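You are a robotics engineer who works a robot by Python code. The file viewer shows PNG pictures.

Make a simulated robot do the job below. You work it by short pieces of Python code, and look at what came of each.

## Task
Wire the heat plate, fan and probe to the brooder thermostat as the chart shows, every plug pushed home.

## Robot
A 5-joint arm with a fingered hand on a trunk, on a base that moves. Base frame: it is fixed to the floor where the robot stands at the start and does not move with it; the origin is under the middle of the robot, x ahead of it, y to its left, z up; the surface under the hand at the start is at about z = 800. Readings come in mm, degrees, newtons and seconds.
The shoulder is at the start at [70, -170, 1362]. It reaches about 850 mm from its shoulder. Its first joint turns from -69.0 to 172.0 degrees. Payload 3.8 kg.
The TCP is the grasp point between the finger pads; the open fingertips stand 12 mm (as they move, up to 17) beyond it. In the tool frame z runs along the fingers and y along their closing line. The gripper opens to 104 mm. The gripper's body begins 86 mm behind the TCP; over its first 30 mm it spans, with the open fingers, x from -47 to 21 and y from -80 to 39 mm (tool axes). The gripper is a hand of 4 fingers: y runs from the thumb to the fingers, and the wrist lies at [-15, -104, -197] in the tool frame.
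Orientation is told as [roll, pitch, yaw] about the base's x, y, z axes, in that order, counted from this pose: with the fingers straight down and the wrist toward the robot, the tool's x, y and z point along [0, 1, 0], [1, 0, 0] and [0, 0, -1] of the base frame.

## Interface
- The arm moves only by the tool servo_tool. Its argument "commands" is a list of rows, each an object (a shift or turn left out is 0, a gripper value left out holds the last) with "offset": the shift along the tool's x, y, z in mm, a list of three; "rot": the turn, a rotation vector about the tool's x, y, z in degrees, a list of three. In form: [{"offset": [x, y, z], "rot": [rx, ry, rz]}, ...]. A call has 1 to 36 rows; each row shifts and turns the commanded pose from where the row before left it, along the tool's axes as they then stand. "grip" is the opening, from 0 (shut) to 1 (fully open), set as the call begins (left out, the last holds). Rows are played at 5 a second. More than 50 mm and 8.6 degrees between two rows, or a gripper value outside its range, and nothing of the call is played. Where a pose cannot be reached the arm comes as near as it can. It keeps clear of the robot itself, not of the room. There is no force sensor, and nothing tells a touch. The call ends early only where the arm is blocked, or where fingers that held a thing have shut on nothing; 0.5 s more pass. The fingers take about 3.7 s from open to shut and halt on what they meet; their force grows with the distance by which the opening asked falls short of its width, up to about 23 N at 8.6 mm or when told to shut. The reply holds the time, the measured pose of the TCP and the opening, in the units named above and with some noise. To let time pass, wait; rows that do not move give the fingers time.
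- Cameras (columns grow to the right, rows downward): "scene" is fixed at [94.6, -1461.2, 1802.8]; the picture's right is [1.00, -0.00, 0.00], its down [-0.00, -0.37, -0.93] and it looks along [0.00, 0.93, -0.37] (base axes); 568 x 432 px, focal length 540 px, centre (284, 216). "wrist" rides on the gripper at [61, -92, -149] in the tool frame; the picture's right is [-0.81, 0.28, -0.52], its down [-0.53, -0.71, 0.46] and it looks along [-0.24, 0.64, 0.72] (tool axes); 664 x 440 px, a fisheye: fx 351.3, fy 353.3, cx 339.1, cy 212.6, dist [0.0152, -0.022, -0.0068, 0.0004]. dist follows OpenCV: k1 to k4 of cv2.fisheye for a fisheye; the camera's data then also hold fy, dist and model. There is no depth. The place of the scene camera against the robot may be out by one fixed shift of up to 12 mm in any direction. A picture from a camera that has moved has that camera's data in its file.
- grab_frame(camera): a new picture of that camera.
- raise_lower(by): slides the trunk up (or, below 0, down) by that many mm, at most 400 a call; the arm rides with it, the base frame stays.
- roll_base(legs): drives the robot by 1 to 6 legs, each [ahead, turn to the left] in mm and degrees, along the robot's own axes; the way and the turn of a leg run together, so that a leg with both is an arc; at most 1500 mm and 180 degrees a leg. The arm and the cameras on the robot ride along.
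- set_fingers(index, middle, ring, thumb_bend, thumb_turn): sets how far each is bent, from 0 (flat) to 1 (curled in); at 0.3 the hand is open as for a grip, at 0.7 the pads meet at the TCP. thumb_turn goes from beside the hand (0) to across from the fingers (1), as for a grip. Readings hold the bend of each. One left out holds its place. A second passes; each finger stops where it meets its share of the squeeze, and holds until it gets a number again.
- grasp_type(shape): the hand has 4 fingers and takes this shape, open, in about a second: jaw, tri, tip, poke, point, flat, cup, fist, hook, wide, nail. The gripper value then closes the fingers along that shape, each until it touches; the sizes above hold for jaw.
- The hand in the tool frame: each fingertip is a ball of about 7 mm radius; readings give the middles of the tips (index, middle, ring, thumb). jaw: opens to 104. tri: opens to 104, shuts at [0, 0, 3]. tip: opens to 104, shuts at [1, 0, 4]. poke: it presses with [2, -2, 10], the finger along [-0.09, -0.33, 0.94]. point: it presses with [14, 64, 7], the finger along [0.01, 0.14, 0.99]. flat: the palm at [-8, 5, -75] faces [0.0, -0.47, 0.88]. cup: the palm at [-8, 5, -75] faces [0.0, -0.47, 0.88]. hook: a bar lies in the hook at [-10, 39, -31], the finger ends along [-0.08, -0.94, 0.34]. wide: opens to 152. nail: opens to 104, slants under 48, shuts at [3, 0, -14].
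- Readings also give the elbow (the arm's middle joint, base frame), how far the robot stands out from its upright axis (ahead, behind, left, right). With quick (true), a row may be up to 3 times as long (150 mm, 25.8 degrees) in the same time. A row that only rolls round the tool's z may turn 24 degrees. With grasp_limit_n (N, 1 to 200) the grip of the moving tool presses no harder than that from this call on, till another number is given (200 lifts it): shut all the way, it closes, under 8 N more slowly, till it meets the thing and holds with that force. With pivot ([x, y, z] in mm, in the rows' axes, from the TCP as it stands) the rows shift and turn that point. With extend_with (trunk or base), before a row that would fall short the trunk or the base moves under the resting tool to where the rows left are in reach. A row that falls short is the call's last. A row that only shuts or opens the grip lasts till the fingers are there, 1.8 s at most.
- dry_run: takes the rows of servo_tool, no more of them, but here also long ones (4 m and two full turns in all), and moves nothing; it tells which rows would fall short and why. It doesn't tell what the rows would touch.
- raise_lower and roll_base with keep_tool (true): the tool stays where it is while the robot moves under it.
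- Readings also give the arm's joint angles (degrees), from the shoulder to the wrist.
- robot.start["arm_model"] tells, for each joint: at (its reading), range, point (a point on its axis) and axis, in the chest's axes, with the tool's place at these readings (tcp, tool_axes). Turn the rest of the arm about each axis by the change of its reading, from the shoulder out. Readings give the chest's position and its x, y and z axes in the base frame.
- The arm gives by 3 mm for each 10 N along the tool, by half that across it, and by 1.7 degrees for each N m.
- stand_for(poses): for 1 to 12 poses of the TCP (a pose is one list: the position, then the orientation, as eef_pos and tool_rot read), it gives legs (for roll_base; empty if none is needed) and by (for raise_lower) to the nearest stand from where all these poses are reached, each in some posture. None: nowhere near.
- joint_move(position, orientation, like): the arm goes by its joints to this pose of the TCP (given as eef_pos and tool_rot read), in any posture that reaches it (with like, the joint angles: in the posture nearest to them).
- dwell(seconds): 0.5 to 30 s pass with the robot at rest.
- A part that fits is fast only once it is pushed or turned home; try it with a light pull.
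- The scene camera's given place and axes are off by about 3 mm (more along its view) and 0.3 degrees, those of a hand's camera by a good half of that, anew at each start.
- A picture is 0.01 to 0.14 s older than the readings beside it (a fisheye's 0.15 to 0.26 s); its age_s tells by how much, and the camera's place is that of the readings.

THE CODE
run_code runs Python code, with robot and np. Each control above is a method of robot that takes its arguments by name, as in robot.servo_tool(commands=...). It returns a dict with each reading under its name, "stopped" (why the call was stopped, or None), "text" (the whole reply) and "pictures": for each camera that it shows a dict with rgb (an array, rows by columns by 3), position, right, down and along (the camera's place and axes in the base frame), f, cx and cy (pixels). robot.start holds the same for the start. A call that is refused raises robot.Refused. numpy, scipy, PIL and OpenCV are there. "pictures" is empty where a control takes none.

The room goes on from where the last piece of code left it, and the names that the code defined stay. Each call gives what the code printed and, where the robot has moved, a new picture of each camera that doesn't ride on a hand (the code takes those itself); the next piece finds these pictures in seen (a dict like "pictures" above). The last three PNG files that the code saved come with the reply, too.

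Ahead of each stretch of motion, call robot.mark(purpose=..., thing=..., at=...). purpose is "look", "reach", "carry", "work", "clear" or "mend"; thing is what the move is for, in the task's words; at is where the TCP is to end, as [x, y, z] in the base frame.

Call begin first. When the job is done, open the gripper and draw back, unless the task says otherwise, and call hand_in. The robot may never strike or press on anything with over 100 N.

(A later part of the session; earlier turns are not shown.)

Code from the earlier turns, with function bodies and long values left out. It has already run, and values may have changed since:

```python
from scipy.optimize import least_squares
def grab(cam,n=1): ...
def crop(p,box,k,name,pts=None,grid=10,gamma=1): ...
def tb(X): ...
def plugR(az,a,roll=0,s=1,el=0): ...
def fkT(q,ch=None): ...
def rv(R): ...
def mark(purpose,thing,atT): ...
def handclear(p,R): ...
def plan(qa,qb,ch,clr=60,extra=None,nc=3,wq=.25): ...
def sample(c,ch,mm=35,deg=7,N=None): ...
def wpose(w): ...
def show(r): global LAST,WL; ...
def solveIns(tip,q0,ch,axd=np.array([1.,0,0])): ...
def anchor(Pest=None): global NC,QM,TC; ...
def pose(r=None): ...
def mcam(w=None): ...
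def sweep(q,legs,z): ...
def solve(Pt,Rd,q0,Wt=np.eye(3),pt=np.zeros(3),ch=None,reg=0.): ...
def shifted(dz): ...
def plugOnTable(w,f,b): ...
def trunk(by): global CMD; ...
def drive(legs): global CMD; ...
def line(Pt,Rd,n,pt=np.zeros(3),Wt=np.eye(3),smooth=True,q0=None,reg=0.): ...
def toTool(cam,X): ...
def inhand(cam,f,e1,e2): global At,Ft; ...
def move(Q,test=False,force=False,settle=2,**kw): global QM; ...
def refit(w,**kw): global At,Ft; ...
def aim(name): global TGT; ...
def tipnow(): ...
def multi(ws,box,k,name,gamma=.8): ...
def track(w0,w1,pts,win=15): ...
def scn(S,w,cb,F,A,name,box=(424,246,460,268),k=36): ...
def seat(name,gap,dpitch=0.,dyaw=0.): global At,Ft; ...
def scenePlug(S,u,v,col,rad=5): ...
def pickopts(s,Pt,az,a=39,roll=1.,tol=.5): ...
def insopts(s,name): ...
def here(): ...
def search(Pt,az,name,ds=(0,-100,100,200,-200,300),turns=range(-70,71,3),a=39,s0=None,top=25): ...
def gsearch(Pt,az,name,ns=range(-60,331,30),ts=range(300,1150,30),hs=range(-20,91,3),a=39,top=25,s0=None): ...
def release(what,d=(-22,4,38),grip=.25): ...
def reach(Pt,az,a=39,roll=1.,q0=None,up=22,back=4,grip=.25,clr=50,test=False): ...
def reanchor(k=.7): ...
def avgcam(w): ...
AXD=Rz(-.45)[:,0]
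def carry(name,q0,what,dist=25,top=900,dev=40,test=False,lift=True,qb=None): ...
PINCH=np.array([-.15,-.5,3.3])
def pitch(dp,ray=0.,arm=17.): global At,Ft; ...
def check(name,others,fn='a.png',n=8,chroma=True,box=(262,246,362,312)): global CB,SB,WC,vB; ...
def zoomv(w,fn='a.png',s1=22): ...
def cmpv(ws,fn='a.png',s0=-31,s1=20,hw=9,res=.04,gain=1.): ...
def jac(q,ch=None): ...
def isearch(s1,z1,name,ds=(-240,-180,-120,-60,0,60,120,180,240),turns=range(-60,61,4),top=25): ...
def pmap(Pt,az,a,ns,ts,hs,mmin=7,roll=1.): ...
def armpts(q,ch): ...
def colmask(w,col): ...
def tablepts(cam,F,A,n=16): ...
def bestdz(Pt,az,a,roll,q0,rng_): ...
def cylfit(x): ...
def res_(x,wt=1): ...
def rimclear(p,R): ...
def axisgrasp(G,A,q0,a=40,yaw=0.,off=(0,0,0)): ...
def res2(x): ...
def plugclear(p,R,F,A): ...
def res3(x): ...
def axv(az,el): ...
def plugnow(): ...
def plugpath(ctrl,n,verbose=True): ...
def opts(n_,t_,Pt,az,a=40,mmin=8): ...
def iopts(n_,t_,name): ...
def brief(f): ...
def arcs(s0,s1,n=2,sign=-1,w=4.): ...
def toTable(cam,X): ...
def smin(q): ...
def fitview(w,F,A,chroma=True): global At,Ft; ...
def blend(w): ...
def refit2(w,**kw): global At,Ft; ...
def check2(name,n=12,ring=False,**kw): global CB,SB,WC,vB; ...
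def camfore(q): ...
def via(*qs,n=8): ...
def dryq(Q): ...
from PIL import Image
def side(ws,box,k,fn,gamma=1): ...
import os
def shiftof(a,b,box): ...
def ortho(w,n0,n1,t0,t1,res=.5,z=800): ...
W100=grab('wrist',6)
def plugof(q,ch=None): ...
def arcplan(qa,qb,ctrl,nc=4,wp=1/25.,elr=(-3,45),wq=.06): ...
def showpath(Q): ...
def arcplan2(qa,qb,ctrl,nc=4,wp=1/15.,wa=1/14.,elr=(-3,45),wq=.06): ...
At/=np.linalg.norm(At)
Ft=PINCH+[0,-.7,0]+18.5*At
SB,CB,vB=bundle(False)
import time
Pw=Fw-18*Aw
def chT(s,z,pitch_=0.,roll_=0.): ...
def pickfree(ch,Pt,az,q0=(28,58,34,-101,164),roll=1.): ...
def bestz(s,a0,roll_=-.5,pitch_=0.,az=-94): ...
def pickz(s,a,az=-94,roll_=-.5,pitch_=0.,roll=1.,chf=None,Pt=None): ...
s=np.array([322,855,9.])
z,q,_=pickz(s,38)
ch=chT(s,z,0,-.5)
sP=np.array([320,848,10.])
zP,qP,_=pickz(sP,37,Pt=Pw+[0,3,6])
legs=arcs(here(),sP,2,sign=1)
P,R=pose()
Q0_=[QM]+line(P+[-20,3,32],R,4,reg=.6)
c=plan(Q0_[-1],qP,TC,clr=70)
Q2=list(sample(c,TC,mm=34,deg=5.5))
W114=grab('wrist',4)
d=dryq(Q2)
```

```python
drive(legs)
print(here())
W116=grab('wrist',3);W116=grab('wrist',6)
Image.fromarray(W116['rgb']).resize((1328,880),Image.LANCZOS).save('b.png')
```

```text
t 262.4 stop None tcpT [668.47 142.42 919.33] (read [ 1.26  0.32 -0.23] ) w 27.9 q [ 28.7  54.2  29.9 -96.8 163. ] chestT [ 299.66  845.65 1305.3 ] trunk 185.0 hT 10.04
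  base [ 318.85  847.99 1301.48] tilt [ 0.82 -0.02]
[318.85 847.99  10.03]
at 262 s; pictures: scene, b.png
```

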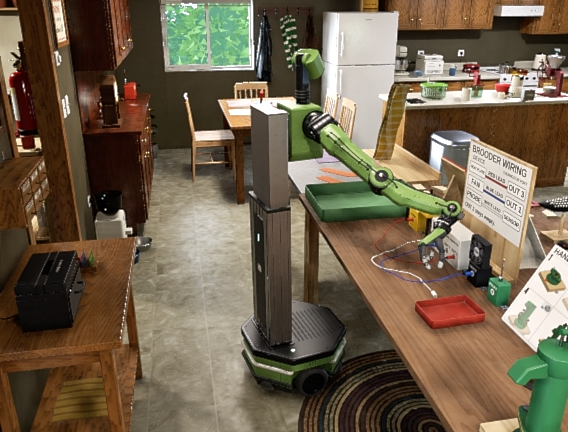

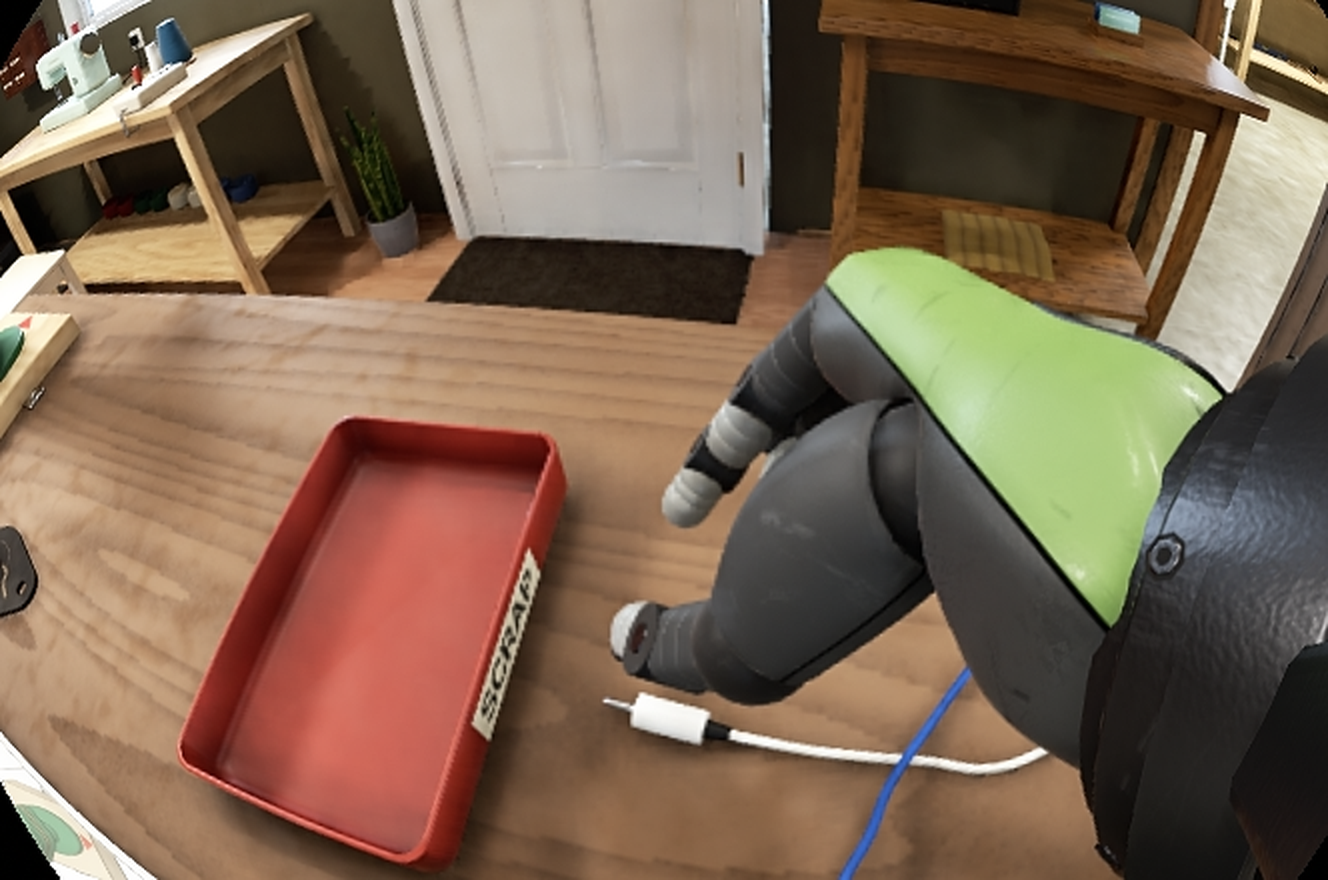

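```python
PINL,PINR=14,1.75
W116=grab('wrist',8);print(wpose(W116)[0],pose()[0],rv(wpose(W116)[1]@pose()[1].T))
crop(W116,(295,335,375,385),14,'a.png',grid=5,gamma=1.5)
cam=mcam(W116)
inhand(cam,(319,354.8),(318,363.2),(349,371.7))
for i in range(3): refit(W116,chroma=False)
F=toTable(cam,Ft);A=toTable(cam,Ft+At)-F;az=np.degrees(np.arctan2(A[1],A[0]));print(F,A,az)
plugOnTable(cam,(301.5,350.3),(364,366.6))
Pt=F-17.5*A;Pt[2]=806.4
for a in (35,37,39): print(a,pickz(None,a,az,chf=shifted,Pt=Pt))
```

```text
[668.47 142.42 919.33] [669.1  142.58 919.22] [ 0. -0.  0.]
Ft [-49.7   -6.94 102.95] At [80.55  1.89 59.23] az -94.9 nearest to pinch [-64.99  -7.3   91.7 ] front ahead 19.0
vc -0.16 r 6.99 rear top-front top 0.22 | s0 0.36 slope 0.9 angle 19.5 model 12.1 apex 1.21 rms 0.32
vc 0.05 r 7.00 rear top-front top -0.22 | s0 -1.14 slope 0.3 angle 22.9 model 12.3 apex 0.07 rms 0.27
vc -0.02 r 6.93 rear top-front top -0.11 | s0 -1.26 slope 0.6 angle 23.5 model 12.4 apex 0.02 rms 0.28
[676.57 119.75 807.03] [-0.08 -1.   -0.  ] -94.60513236170688
plug mid [677.93 132.06 807.  ] len 51.8 az -94.3
35 (-145, array([  31.4,   56.4,   31.9, -101.3,  159.6]), np.float64(0.0))
37 (-147, array([  29.5,   56.3,   34.5, -102.2,  161.5]), np.float64(0.0))
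39 (-151, array([  27.5,   56.4,   37.2, -103.4,  163.2]), np.float64(0.0))
at 262 s; pictures: a.png
```

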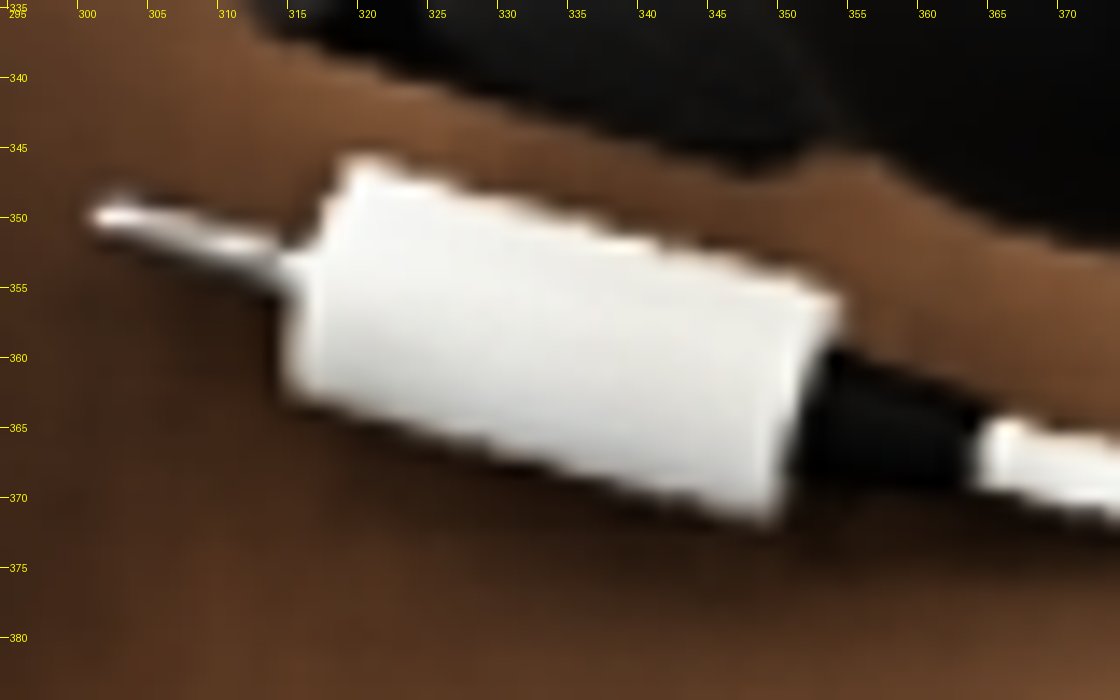

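```python
for dz in (-88,-95,-105,-112,-130,-147):
    for a in (37,):
        for Wt in (np.eye(3),np.diag([1,3,1.])):
            q,p,R,ep,er=solve(Pt,plugR(az,a,1),np.array(QM),pt=PINCH,ch=shifted(dz),Wt=Wt)
            print(dz,a,q.round(1),er.round(2),smin(q))
print(pose()[0],rv(pose()[1]@plugR(az,37,1).T),Pt)
```

```text
-88 37 [ 29.6  52.9  26.  -89.9 164.5] [ 0.01 -3.37  2.41] 1.16
-88 37 [ 26.8  52.9  29.4 -91.  161.8] [ 0.55 -0.95  5.85] 1.18
-95 37 [ 29.6  53.2  27.  -91.5 164.2] [ 0.02 -2.89  2.04] 1.19
-95 37 [ 27.2  53.3  30.  -92.4 161.9] [ 0.44 -0.82  5.01] 1.21
-105 37 [ 29.5  53.8  28.5 -93.8 163.7] [ 0.03 -2.24  1.57] 1.23
-105 37 [ 27.6  53.8  30.9 -94.4 162. ] [ 0.29 -0.63  3.88] 1.24
-112 37 [ 29.5  54.2  29.6 -95.3 163.3] [ 0.03 -1.81  1.26] 1.26
-112 37 [ 27.9  54.2  31.5 -95.8 162. ] [ 0.21 -0.51  3.13] 1.27
-130 37 [ 29.5  55.3  32.1 -99.  162.4] [ 0.01 -0.81  0.56] 1.33
-130 37 [ 28.7  55.3  33.  -99.2 161.8] [ 0.06 -0.23  1.4 ] 1.34
-147 37 [  29.5   56.3   34.5 -102.2  161.5] [-0.    0.01 -0.  ] 1.4
-147 37 [  29.5   56.3   34.5 -102.2  161.5] [-0.    0.   -0.01] 1.4
[669.1  142.58 919.22] [ 0.64 -0.16  0.78] [677.97 137.19 806.4 ]
at 262 s; pictures: none, as the robot has not moved
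```

```python
Fw2,Aw2,azw2=F.copy(),axv(az,0),az
WT=np.diag([1,3,1.]);DZ=-120
qg=solve(Pt+[0,0,6],plugR(az,37,1),np.array(QM),pt=PINCH,ch=shifted(DZ),Wt=WT)[0]
Q=[QM+(qg-QM)*s for s in (.25,.7,1)]
print(qg,fkT(qg,TC)[0],dryq(Q))
mark('reach','free plug of the white lead',Pt)
if dryq(Q)[0]=='ok':
    move(Q,settle=0)
    Ppred=fkT(QM,shifted(DZ))[0]
    if abs(tb(LAST['eef_pos'])[2]-pose()[0][2])<3.5:
        trunk(DZ)
        print('pred',Ppred,pose()[0],np.degrees(TC[1][2,:2]))
        W117=grab('wrist',3);W117=grab('wrist',6)
        cam=mcam(W117);pts=tablepts(cam,Fw2,Aw2)
        crop(W117,(265,225,385,340),9,'a.png',pts=pts,grid=5,gamma=1.2)
```

```text
[ 28.55  55.05  32.67 -98.44 161.87] [675.81 138.83 935.11] ('ok', array([10.11, -6.56, -3.68]))
  offset model [ 9.16 -7.16 -3.67 -0.01  0.21 -0.14] rest [ 0.38  0.8  -0.51 -0.13  0.03  0.01]
t 263.4 stop None tcpT [675.57 139.37 935.67] (read [ 0.68 -0.7  -0.27] ) w 27.9 q [ 28.8  55.1  32.5 -98.6 162. ] chestT [ 301.39  845.61 1304.5 ] trunk 185.0 hT 10.02
  tilt [ 0.79 -0.  ] tips [-0.1, 19.8, 4.1] [1.0, -21.5, 2.7] []
  minus want: cam [-0.24  0.54  0.57] eef [ 0.44 -0.16  0.29] fk [-0.2   0.12  0.91] rot [ 0.09 -0.01 -0.44] dq [ 0.25  0.05 -0.17 -0.16  0.13]
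t 265.3 stop None tcpT [677.26 139.17 816.64] (read [ 0.21 -0.54 -0.14] ) w 27.9 q [ 28.8  55.3  32.4 -98.5 161.6] chestT [ 303.45  845.71 1183.6 ] trunk 305.0 hT 10.02
pred [677.5  139.08 815.12] [677.36 138.9  816.57] [ 0.8  -0.02]
at 265 s; pictures: scene, a.png
```

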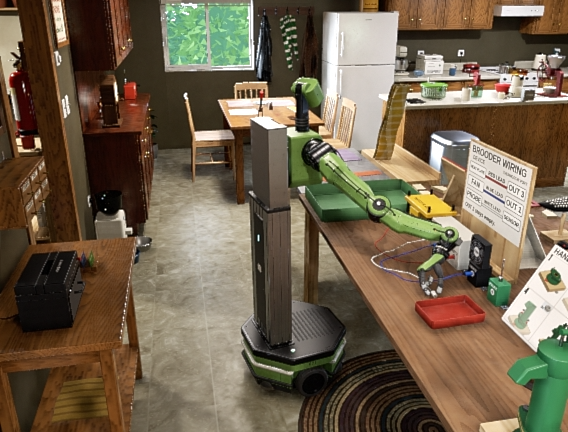

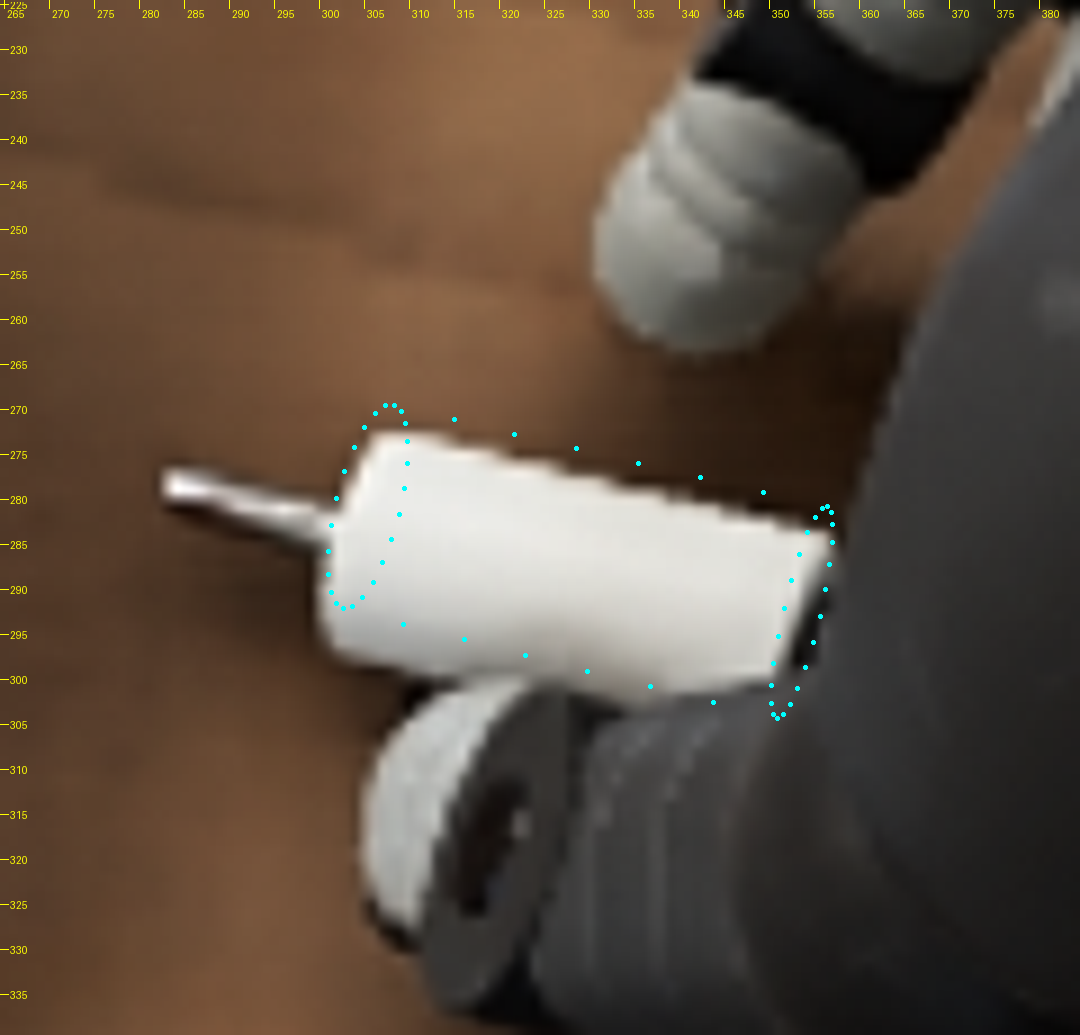

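```python
anchor((pose()[0]+Ppred+[0,0,.3])/2)
cam=mcam(W117)
inhand(cam,(304,284.3),(310,272.4),(354,283.2))
for i in range(3): refit(W117,chroma=False)
F=toTable(cam,Ft);A=toTable(cam,Ft+At)-F;az=np.degrees(np.arctan2(A[1],A[0]));print(F,A,az,Fw2)
plugOnTable(cam,(282.8,277.8),(353.8,295.3));plugOnTable(mcam(W117),(307,272),(357,284))
print(rv(wpose(W117)[1]@fkT(qg,TC)[1].T),rv(pose()[1]@plugR(az,37,1).T))
cmpv([W117],'a.png',s0=-33,s1=18)
Pt=F-17.5*A;Pt[2]=806.2
Q=line(Pt,plugR(az,37,1),3,pt=PINCH,Wt=WT);print(dryq(Q),Pt,pose()[0]+pose()[1]@PINCH)
```

```text
Ft [ 9.86 -2.65 18.64] At [80.18  3.68 59.65] az -95.1 nearest to pinch [-3.85 -3.28  8.44] front ahead 17.1
vc -0.07 r 7.07 rear top-front top -0.07 | s0 -0.97 slope 1.3 angle 22.7 model 18.1 apex -0.45 rms 0.21
vc -0.02 r 7.04 rear top-front top -0.00 | s0 -0.48 slope 1.4 angle 22.3 model 18.0 apex 0.01 rms 0.21
vc 0.04 r 7.04 rear top-front top 0.01 | s0 -0.52 slope 1.6 angle 22.7 model 18.0 apex 0.01 rms 0.22
[679.29 120.25 807.01] [-0.09 -1.   -0.  ] -94.95359194358359 [676.57 119.75 807.03]
plug mid [679.22 127.44 807.  ] len 41.7 az -94.4
plug mid [672.42 133.89 807.  ] len 29.4 az -94.8
[ 0.2  -0.01 -0.17] [ 0.28 -0.28  1.94]
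  end q [ 28.3   54.71  32.43 -97.16 161.62] pos err [-0.  0.  0.] rot err [ 0.18 -0.52  3.18]
('ok', array([ 8.33, -6.33, -4.99])) [680.8  137.68 806.2 ] [677.9  137.11 813.27]
at 265 s; pictures: scene, a.png
```

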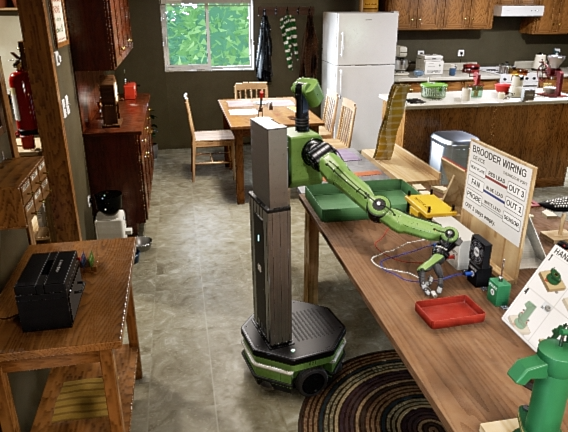

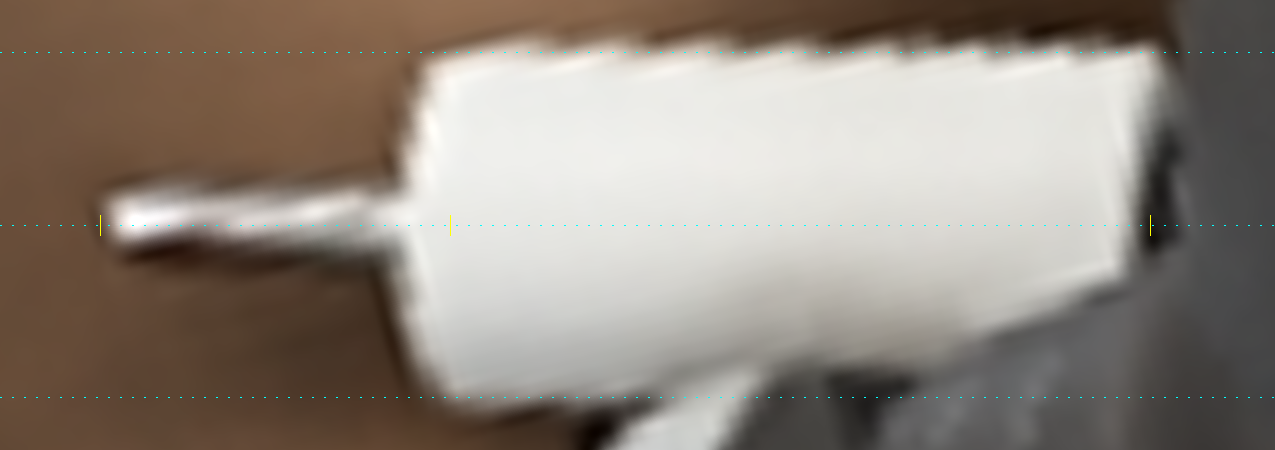

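```python
Pt=F-17.5*A;Pt[2]=806.4;Pt[0]-=.6
Q=line(Pt,plugR(-94.6,37,1),3,pt=PINCH,Wt=WT)
move(Q,settle=1)
W118=grab('wrist',6)
cam=mcam(W118)
Ft=toTool(cam,F);At=toTool(cam,F+A)-Ft
print(Ft,At,Ft+At*((PINCH-Ft)@At))
refit(W118,chroma=False);refit(W118,chroma=False);print(Ft,At,Ft+At*((PINCH-Ft)@At),(Ft-PINCH)@At)
print(shiftof(W117,W118,(333,238,356,260)),shiftof(W117,W118,(307,305,328,328)))
side([W117,W118],(275,215,385,345),6,'a.png',1);os.remove('t.png')
```

```text
end q [ 28.27  54.73  32.44 -97.27 161.66] pos err [-0.  0.  0.] rot err [ 0.17 -0.44  2.72]
  offset model [ 8.5  -6.33 -2.9  -0.01  0.19 -0.13] rest [ 0.02 -0.2  -2.25 -0.32  0.05  0.17]
t 266.3 stop None tcpT [677.04 137.81 812.63] (read [-0.1   1.74 -0.13] ) w 28.1 q [ 27.8  54.9  33.  -97.7 162.1] chestT [ 302.35  847.87 1184.1 ] trunk 305.0 hT 10.01
  tilt [ 0.81 -0.06] tips [-0.1, 19.8, 4.1] [1.0, -21.5, 2.7] []
  minus want: cam [-2.65 -1.75  3.51] eef [-2.75 -0.01  3.38] fk [-1.7  -1.02  2.09] rot [-0.51  0.22 -0.32] dq [-0.47  0.17  0.56 -0.43  0.44]
[14.07 -0.29 13.39] [0.79 0.05 0.61] [ 0.24 -1.13  2.83]
vc 0.29 r 6.99 rear top-front top -0.33 | s0 1.76 slope 7.8 angle -0.2 model 19.6 apex -0.59 rms 0.60
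vc 0.32 r 6.74 rear top-front top -0.51 | s0 0.24 slope 12.2 angle 19.5 model 19.4 apex 0.24 rms 0.42
[13.58 -1.02 13.52] [0.78 0.01 0.62] [ 0.2  -1.22  2.87] 17.093557839897745
(0.9908555383584687, array([ 0.24, -0.02])) (0.9964334616768781, array([ 0.18, -0.2 ]))
at 266 s; pictures: scene, a.png
```

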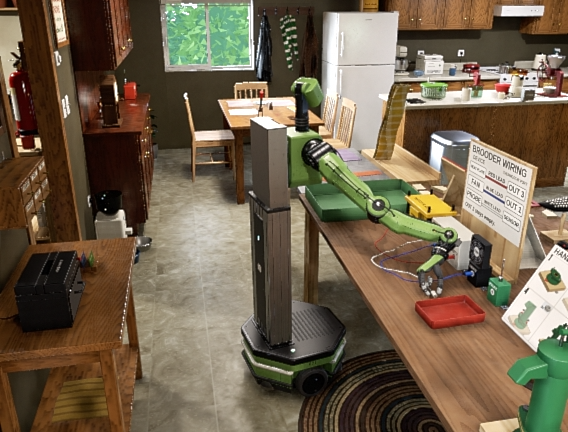

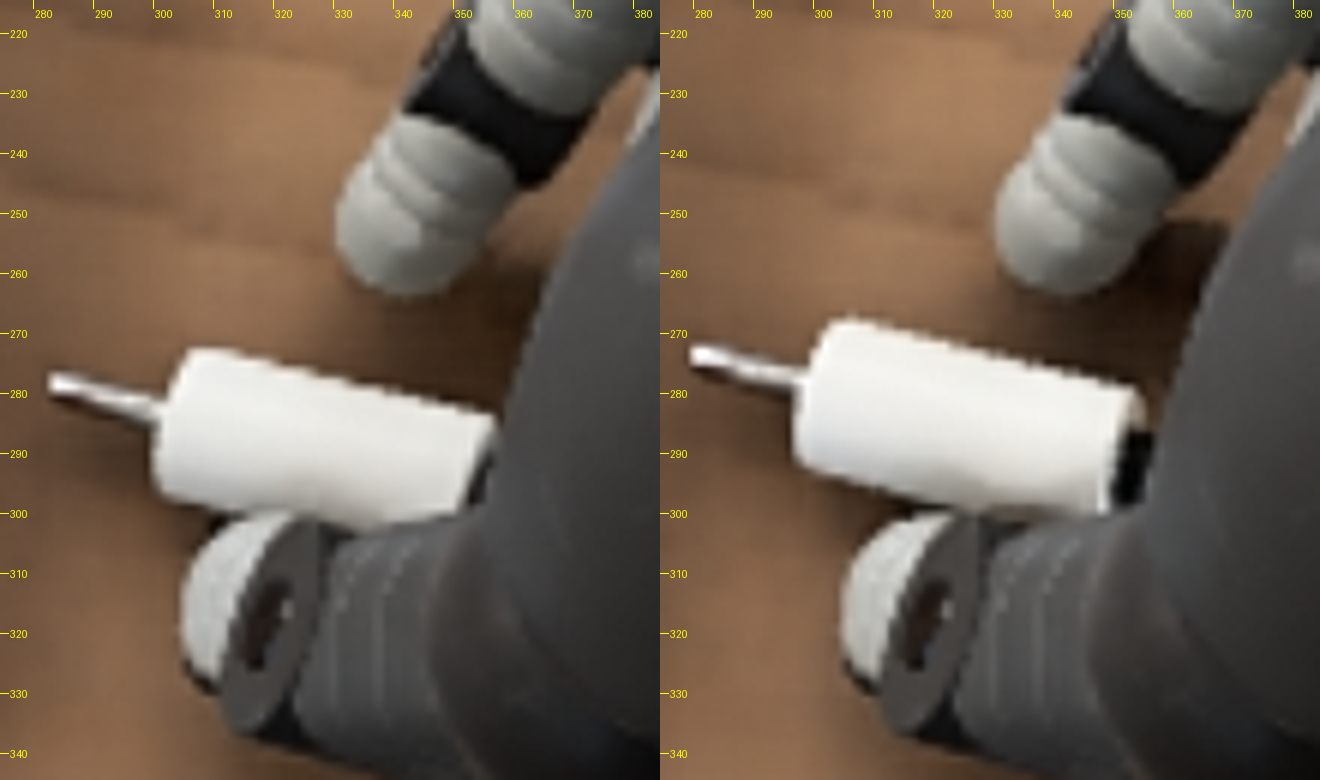

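```python
cam=avgcam(W118)
inhand(cam,(300.5,279.5),(306,267.3),(352,278.7))
for i in range(2): refit(W118,chroma=False)
print(Ft,At,Ft+At*((PINCH-Ft)@At),(Ft-PINCH)@At,toTable(cam,Ft))
cmpv([W118],'a.png',s0=-33,s1=18)
S=grab('scene',16);crop(S,(410,262,456,304),24,'b.png',grid=5,gamma=.8)
```

```text
Ft [13.22 -1.96 17.13] At [79.49  4.75 60.48] az -94.9 nearest to pinch [-1.82 -2.86  5.69] front ahead 18.9
vc -0.02 r 7.05 rear top-front top 0.11 | s0 -1.07 slope 0.7 angle 22.4 model 19.7 apex -0.76 rms 0.14
vc -0.01 r 7.05 rear top-front top -0.05 | s0 -0.33 slope 0.5 angle 22.7 model 19.5 apex 0.03 rms 0.14
[12.65 -1.96 16.67] [0.8  0.05 0.6 ] [-1.82 -2.87  5.7 ] 18.180864778224933 [678.29 118.45 807.02]
at 266 s; pictures: a.png, b.png
```

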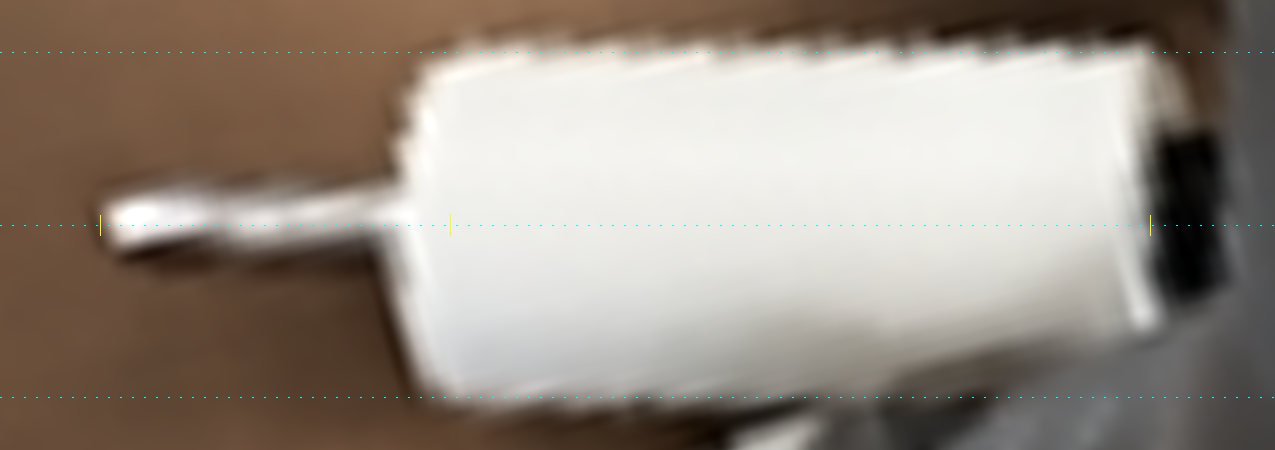

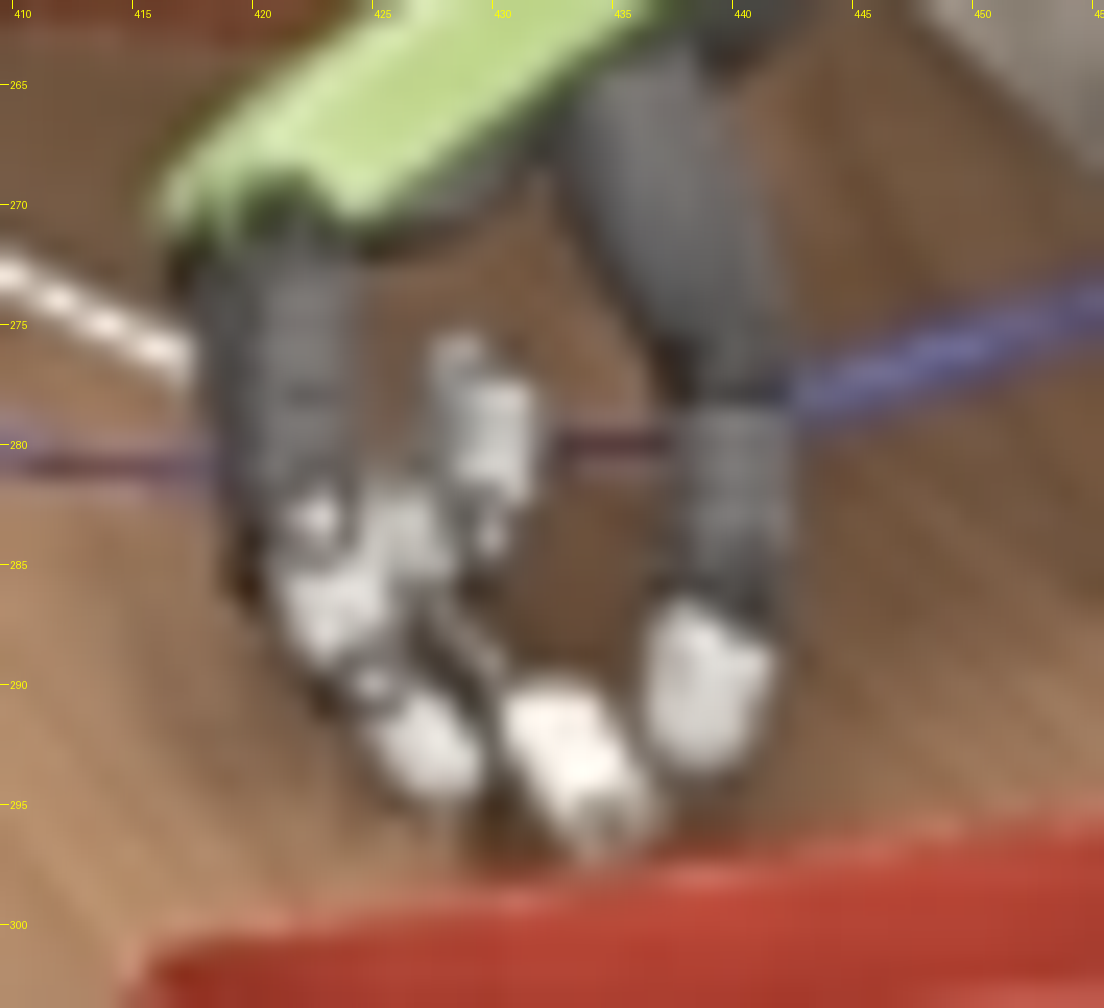

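```python
Pt2=Pt+np.array([.4,0,1.0])
Q=line(Pt2,pose()[1],1,pt=PINCH,reg=.3,Wt=WT)
move(Q*3,grip=0,grasp_limit_n=8.5)
W119=grab('wrist',6)
side([W118,W119,W100],(275,215,385,345),4,'a.png',1);os.remove('t.png')
Ft=Ft+[0,1.5,0]
for i in range(3): refit(W119,chroma=False)
print(Ft,At,Ft+At*((PINCH-Ft)@At),(Ft-PINCH)@At)
cmpv([W118,W119],'b.png',s0=-33,s1=18)
```

```text
end q [ 28.31  54.78  32.57 -97.42 161.59] pos err [-0. -0. -0.] rot err [ 0.01 -0.    0.01]
  offset model [ 8.57 -6.28 -3.08 -0.01  0.19 -0.13] rest [ 0.02 -0.2  -2.24 -0.32  0.05  0.17]
t 267.8 stop None tcpT [679.06 138.96 810.96] (read [ 0.68 -0.69  0.04] ) w 10.6 q [ 27.9  54.9  32.9 -97.5 162.1] chestT [ 302.57  847.92 1184.  ] trunk 305.0 hT 10.03
  tilt [ 0.8  -0.06] tips [1.0, 12.6, 4.3] [1.1, -11.3, 3.2] []
  minus want: cam [-1.03 -0.6   0.84] eef [-0.35 -1.29  0.88] fk [-1.42 -1.35  1.02] rot [-0.65  0.06 -0.18] dq [-0.41  0.12  0.33 -0.08  0.51]
vc -0.85 r 6.97 rear top-front top -0.81 | s0 -0.19 slope -1.9 angle 23.0 model 19.4 apex 0.21 rms 0.08
vc 0.00 r 6.99 rear top-front top -0.02 | s0 -0.38 slope -0.1 angle 22.6 model 19.5 apex -0.02 rms 0.08
vc -0.00 r 6.99 rear top-front top 0.04 | s0 -0.37 slope 0.0 angle 22.7 model 19.5 apex -0.00 rms 0.08
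[12.96  0.12 16.52] [0.78 0.02 0.62] [-1.55 -0.16  5.07] 18.489630513575875
at 268 s; pictures: scene, a.png, b.png
```

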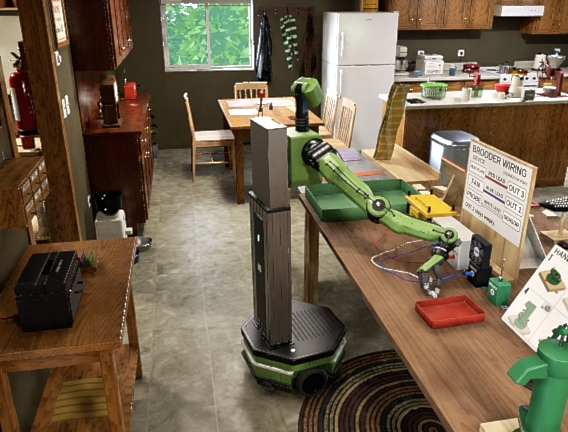

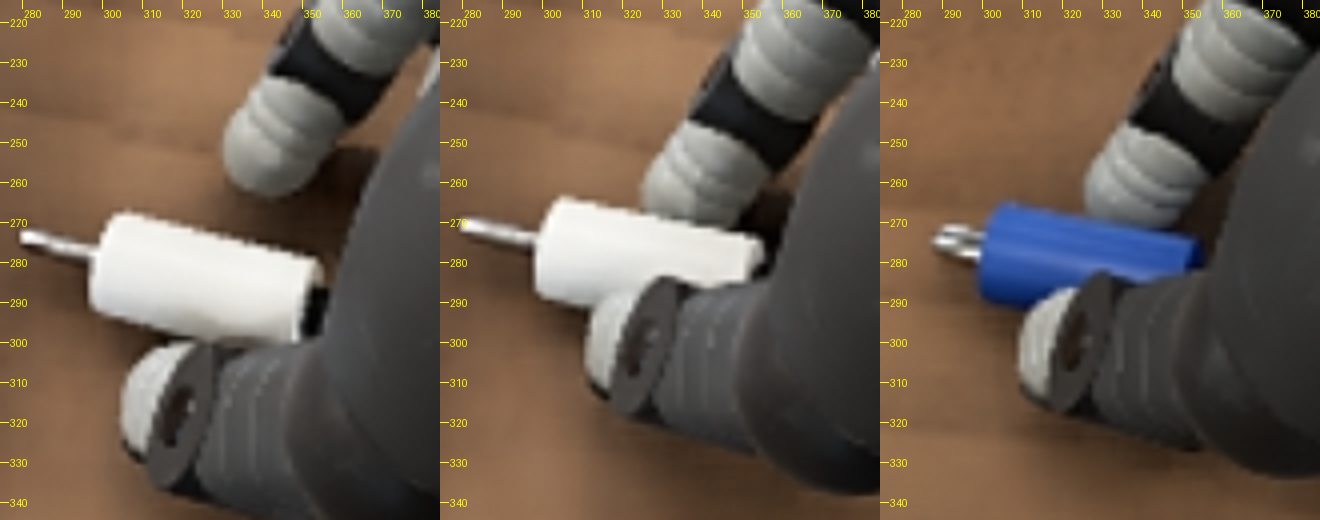

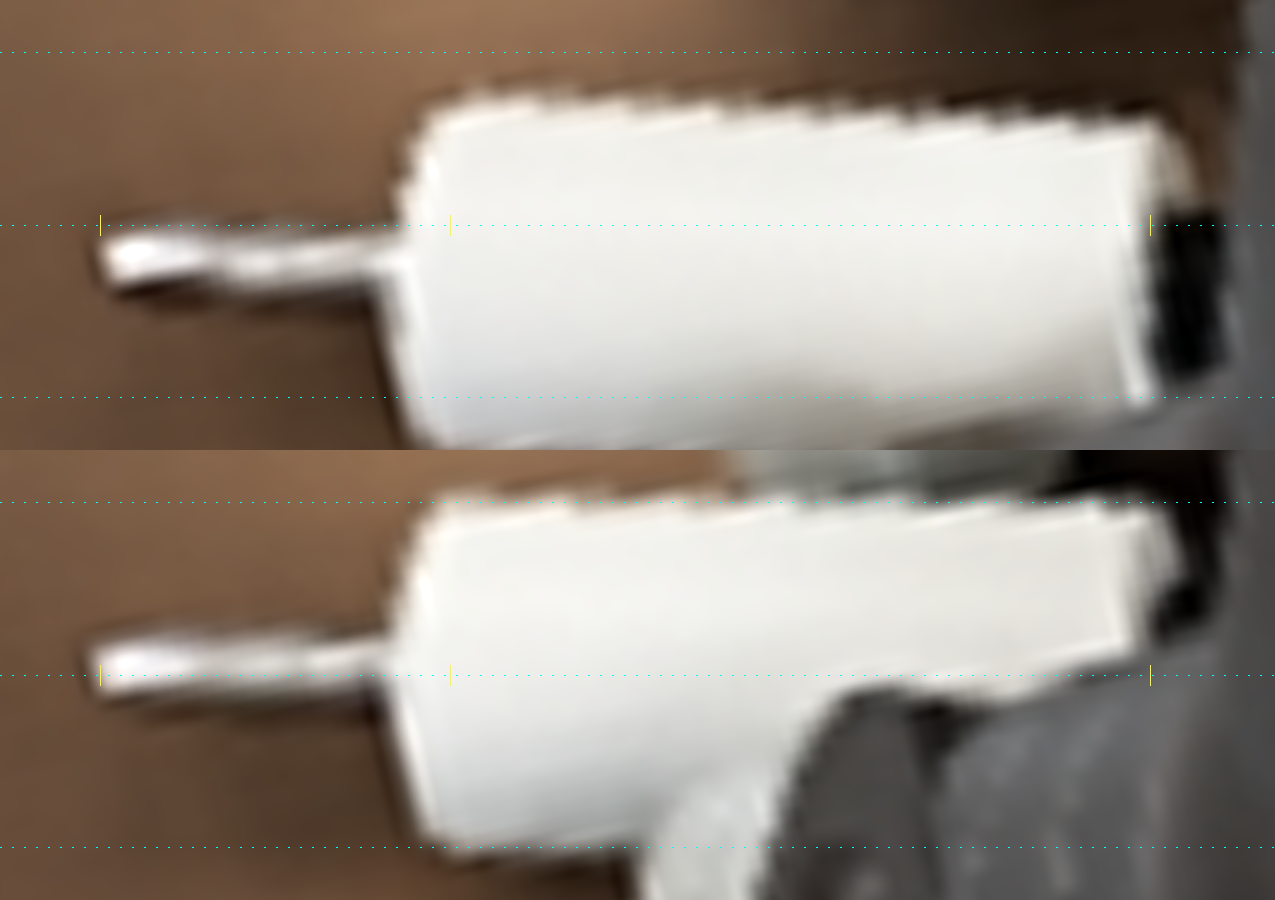

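```python
At=np.array([.795,.02,.606]);At/=np.linalg.norm(At)
res=[];t0=time.time()
for n_ in (40,80,120,160,200,240):
    for t_ in (350,400,450,500,550,600):
        for h in (0,15,30,45,60,75):
            for z in (1250,1320,1390):
                ch=chT((n_,t_,h),z,.8 if n_>150 else 0,0)
                q,ro,cs=solveIns(SB['probe']+AXD*24,np.array([25,25,60,-65,112.]),ch,AXD)
                if cs<1e-3 and q[2]>28 and q[3]>-103:
                    q2=solveIns(SB['probe']+AXD*14,q,ch,AXD)[0];hc=handclear(*fkT(q2,ch))
                    res.append([n_,t_,h,z,*q,ro,hc[4],hc[5],armpts(q,ch)[2,2],np.hypot(n_-319,t_-848)])
res=np.array(res);print(time.time()-t0,len(res))
np.set_printoptions(precision=0)
for t_ in (600,550,500,450,400):
    g=res[res[:,1]==t_];print(t_,len(g));print(g[:26])
np.set_printoptions(precision=2)
```

```text
4.   59.   44.  -42.  158.  -12.   40.  109. 1148.  338.]
 [ 200.  550.    0. 1250.   33.   29.   57.  -56.   96.    9.   58.  115. 1021.  321.]
 [ 200.  550.    0. 1320.   38.   27.   35.  -40.   95.   12.   64.  117. 1103.  321.]
 [ 200.  550.   15. 1250.   10.   47.   69.  -58.  117.   -2.   45.  110. 1031.  321.]
 [ 200.  550.   15. 1320.   15.   42.   53.  -45.  115.    4.   50.  112. 1087.  321.]
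 [ 200.  550.   30. 1250.  -21.   65.   74.  -61.  148.  -14.   39.  109. 1104.  321.]
 [ 200.  550.   30. 1320.  -12.   56.   59.  -47.  143.   -5.   43.  110. 1127.  321.]
 [ 200.  550.   30. 1390.    4.   47.   32.  -27.  133.    3.   50.  112. 1165.  321.]
 [ 200.  550.   45. 1320.  -38.   61.   58.  -49.  169.  -14.   38.  108. 1172.  321.]
 [ 200.  550.   45. 1390.  -18.   52.   31.  -25.  158.   -2.   45.  110. 1182.  321.]
 [ 240.  550.    0. 1250.   23.   32.   71.  -61.  100.    6.   53.  113. 1000.  308.]
 [ 240.  550.    0. 1320.   25.   29.   55.  -47.  100.    9.   59.  115. 1067.  308.]
 [ 240.  550.   15. 1250.   -1.   52.   80.  -62.  125.   -4.   44.  110. 1041.  308.]
 [ 240.  550.   15. 1320.    3.   45.   66.  -49.  123.    2.   49.  111. 1085.  308.]]
500 41
[[  80.  500.   15. 1250.   45.   37.   30.  -46.  101.   11.   59.  115. 1079.  422.]
 [  80.  500.   30. 1250.   18.   53.   46.  -51.  120.   -3.   44.  110. 1062.  422.]
 [  80.  500.   45. 1250.  -12.   63.   47.  -53.  145.  -18.   39.  109. 1093.  422.]
 [  80.  500.   60. 1250.  -30.   62.   33.  -50.  160.  -30.   39.   76. 1096.  422.]
 [ 120.  500.    0. 1250.   50.   23.   33.  -50.   94.   18.   74.  122. 1073.  401.]
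 [ 120.  500.   15. 1250.   28.   40.   55.  -56.  108.    6.   53.  113. 1034.  401.]
 [ 120.  500.   15. 1320.   35.   36.   32.  -40.  106.   10.   60.  115. 1112.  401.]
 [ 120.  500.   30. 1250.    2.   56.   62.  -59.  131.   -8.   41.  109. 1063.  401.]
 [ 120.  500.   30. 1320.   10.   50.   44.  -44.  128.   -0.   46.  111. 1109.  401.]
 [ 120.  500.   45. 1250.  -27.   66.   61.  -63.  156.  -23.   39.   98. 1112.  401.]
 [ 120.  500.   45. 1320.  -15.   58.   44.  -45.  152.  -11.   40.  109. 1137.  401.]
 [ 120.  500.   60. 1250.  -43.   62.   49.  -64.  169.  -36.   39.   60. 1113.  401.]
 [ 120.  500.   60. 1320.  -30.   56.   31.  -41.  166.  -20.   39.  106. 1139.  401.]
 [ 160.  500.    0. 1250.   41.   24.   48.  -56.   96.   16.   70.  120. 1039.  383.]
 [ 160.  500.   15. 1250.   20.   41.   64.  -60.  112.    4.   51.  112. 1023.  383.]
 [ 160.  500.   15. 1320.   25.   37.   47.  -46.  111.    9.   58.  115. 1089.  383.]
 [ 160.  500.   30. 1250.   -7.   58.   71.  -63.  137.   -9.   41.  109. 1070.  383.]
 [ 160.  500.   30. 1320.    0.   51.   56.  -50.  134.   -1.   46.  111. 1108.  383.]
 [ 160.  500.   45. 1250.  -36.   67.   70.  -70.  162.  -26.   39.   92. 1126.  383.]
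 [ 160.  500.   45. 1320.  -26.   59.   57.  -53.  159.  -13.   40.  109. 1150.  383.]
 [ 160.  500.   45. 1390.   -8.   51.   29.  -29.  150.   -1.   46.  111. 1175.  383.]
 [ 200.  500.    0. 1250.   30.   26.   65.  -63.   99.   13.   65.  117. 1005.  368.]
 [ 200.  500.    0. 1320.   32.   24.   48.  -48.   99.   15.   70.  120. 1078.  368.]
 [ 200.  500.   15. 1250.   10.   44.   76.  -65.  118.    1.   48.  111. 1018.  368.]
 [ 200.  500.   15. 1320.   12.   40.   62.  -52.  118.    7.   55.  113. 1074.  368.]
 [ 200.  500.   15. 1390.   21.   35.   38.  -35.  115.   11.   63.  117. 1143.  368.]]
450 48
[[  40.  450.   30. 1250.   34.   48.   33.  -48.  113.    5.   50.  112. 1076.  486.]
 [  40.  450.   45. 1250.    5.   60.   39.  -51.  134.  -11.   40.  109. 1082.  486.]
 [  80.  450.   15. 1250.   39.   34.   44.  -55.  106.   13.   64.  117. 1052.  464.]
 [  80.  450.   30. 1250.   16.   50.   56.  -59.  123.   -1.   45.  110. 1050.  464.]
 [  80.  450.   30. 1320.   24.   45.   34.  -42.  121.    6.   52.  113. 1114.  464.]
 [  80.  450.   45. 1250.  -12.   62.   57.  -62.  146.  -17.   39.  109. 1090.  464.]
 [  80.  450.   45. 1320.   -1.   55.   38.  -44.  142.   -6.   42.  109. 1126.  464.]
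 [  80.  450.   60. 1250.  -32.   63.   46.  -64.  161.  -33.   39.   70. 1102.  464.]
 [ 120.  450.    0. 1250.   45.   20.   45.  -57.   98.   21.   78.  126. 1046.  445.]
 [ 120.  450.   15. 1250.   27.   37.   62.  -63.  111.    9.   58.  115. 1020.  445.]
 [ 120.  450.   15. 1320.   30.   33.   45.  -48.  111.   13.   66.  118. 1089.  445.]
 [ 120.  450.   30. 1250.    3.   54.   70.  -66.  131.   -5.   43.  110. 1051.  445.]
 [ 120.  450.   30. 1320.    8.   48.   55.  -52.  131.    2.   49.  111. 1098.  445.]
 [ 120.  450.   45. 1250.  -25.   65.   69.  -71.  155.  -22.   39.  102. 1107.  445.]
 [ 120.  450.   45. 1320.  -16.   57.   55.  -55.  153.  -10.   40.  109. 1136.  445.]
 [ 120.  450.   60. 1250.  -42.   63.   58.  -74.  167.  -38.   39.   57. 1115.  445.]
 [ 120.  450.   60. 1320.  -33.   57.   45.  -56.  167.  -23.   39.  100. 1147.  445.]
 [ 160.  450.    0. 1250.   38.   21.   56.  -62.   99.   19.   78.  124. 1022.  429.]
 [ 160.  450.    0. 1320.   42.   19.   35.  -46.   99.   21.   78.  127. 1105.  429.]
 [ 160.  450.   15. 1250.   20.   38.   70.  -66.  114.    8.   56.  114. 1011.  429.]
 [ 160.  450.   15. 1320.   22.   34.   55.  -53.  114.   12.   64.  117. 1074.  429.]
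 [ 160.  450.   30. 1250.   -5.   55.   78.  -70.  136.   -6.   42.  110. 1056.  429.]
 [ 160.  450.   30. 1320.   -0.   49.   64.  -56.  136.    2.   48.  111. 1098.  429.]
 [ 160.  450.   30. 1390.    9.   43.   42.  -39.  132.    8.   58.  114. 1150.  429.]
 [ 160.  450.   45. 1250.  -32.   66.   77.  -77.  160.  -24.   39.   97. 1117.  429.]
 [ 160.  450.   45. 1320.  -25.   58.   65.  -61.  159.  -11.   40.  109. 1145.  429.]]
400 60
[[  40.  400.   30. 1250.   30.   45.   44.  -56.  117.    7.   54.  113. 1057.  528.]
 [  40.  400.   45. 1250.    4.   58.   49.  -60.  136.   -9.   40.  109. 1074.  528.]
 [  40.  400.   60. 1250.  -18.   62.   40.  -61.  152.  -26.   39.   88. 1091.  528.]
 [  80.  400.   15. 1250.   37.   31.   51.  -61.  109.   16.   71.  121. 1036.  508.]
 [  80.  400.   30. 1250.   16.   48.   62.  -65.  125.    2.   48.  111. 1039.  508.]
 [  80.  400.   30. 1320.   21.   43.   45.  -50.  125.    8.   56.  114. 1098.  508.]
 [  80.  400.   45. 1250.  -10.   61.   64.  -69.  145.  -15.   39.  109. 1082.  508.]
 [  80.  400.   45. 1320.   -2.   54.   49.  -54.  144.   -5.   43.  110. 1120.  508.]
 [  80.  400.   60. 1250.  -31.   63.   55.  -73.  159.  -33.   39.   71. 1102.  508.]
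 [  80.  400.   60. 1320.  -20.   57.   40.  -55.  159.  -19.   39.  109. 1135.  508.]
 [  80.  400.   75. 1250.  -38.   56.   35.  -67.  165.  -44.   39.   35. 1081.  508.]
 [ 120.  400.    0. 1250.   43.   16.   52.  -63.  101.   25.   77.  131. 1030.  490.]
 [ 120.  400.    0. 1320.   47.   15.   29.  -45.  101.   26.   77.  133. 1119.  490.]
 [ 120.  400.   15. 1250.   26.   33.   67.  -68.  113.   13.   66.  118. 1009.  490.]
 [ 120.  400.   15. 1320.   28.   30.   52.  -54.  114.   16.   73.  121. 1075.  490.]
 [ 120.  400.   30. 1250.    5.   51.   75.  -71.  131.   -1.   46.  111. 1038.  490.]
 [ 120.  400.   30. 1320.    8.   45.   62.  -58.  132.    5.   53.  113. 1087.  490.]
 [ 120.  400.   30. 1390.   16.   40.   39.  -40.  129.   12.   63.  117. 1148.  490.]
 [ 120.  400.   45. 1250.  -21.   63.   75.  -77.  153.  -19.   39.  109. 1096.  490.]
 [ 120.  400.   45. 1320.  -15.   56.   63.  -62.  153.   -8.   41.  109. 1129.  490.]
 [ 120.  400.   45. 1390.   -5.   49.   42.  -43.  150.    2.   48.  111. 1165.  490.]
 [ 120.  400.   60. 1250.  -40.   63.   65.  -82.  165.  -37.   39.   59. 1113.  490.]
 [ 120.  400.   60. 1320.  -32.   57.   55.  -66.  167.  -23.   39.  100. 1147.  490.]
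 [ 120.  400.   60. 1390.  -19.   51.   34.  -42.  165.   -8.   41.  109. 1177.  490.]
 [ 120.  400.   75. 1250.  -47.   54.   49.  -79.  169.  -49.   39.   21. 1093.  490.]
 [ 160.  400.    0. 1250.   36.   17.   61.  -67.  102.   23.   77.  129. 1009.  475.]]
at 268 s; pictures: none, as the robot has not moved
```

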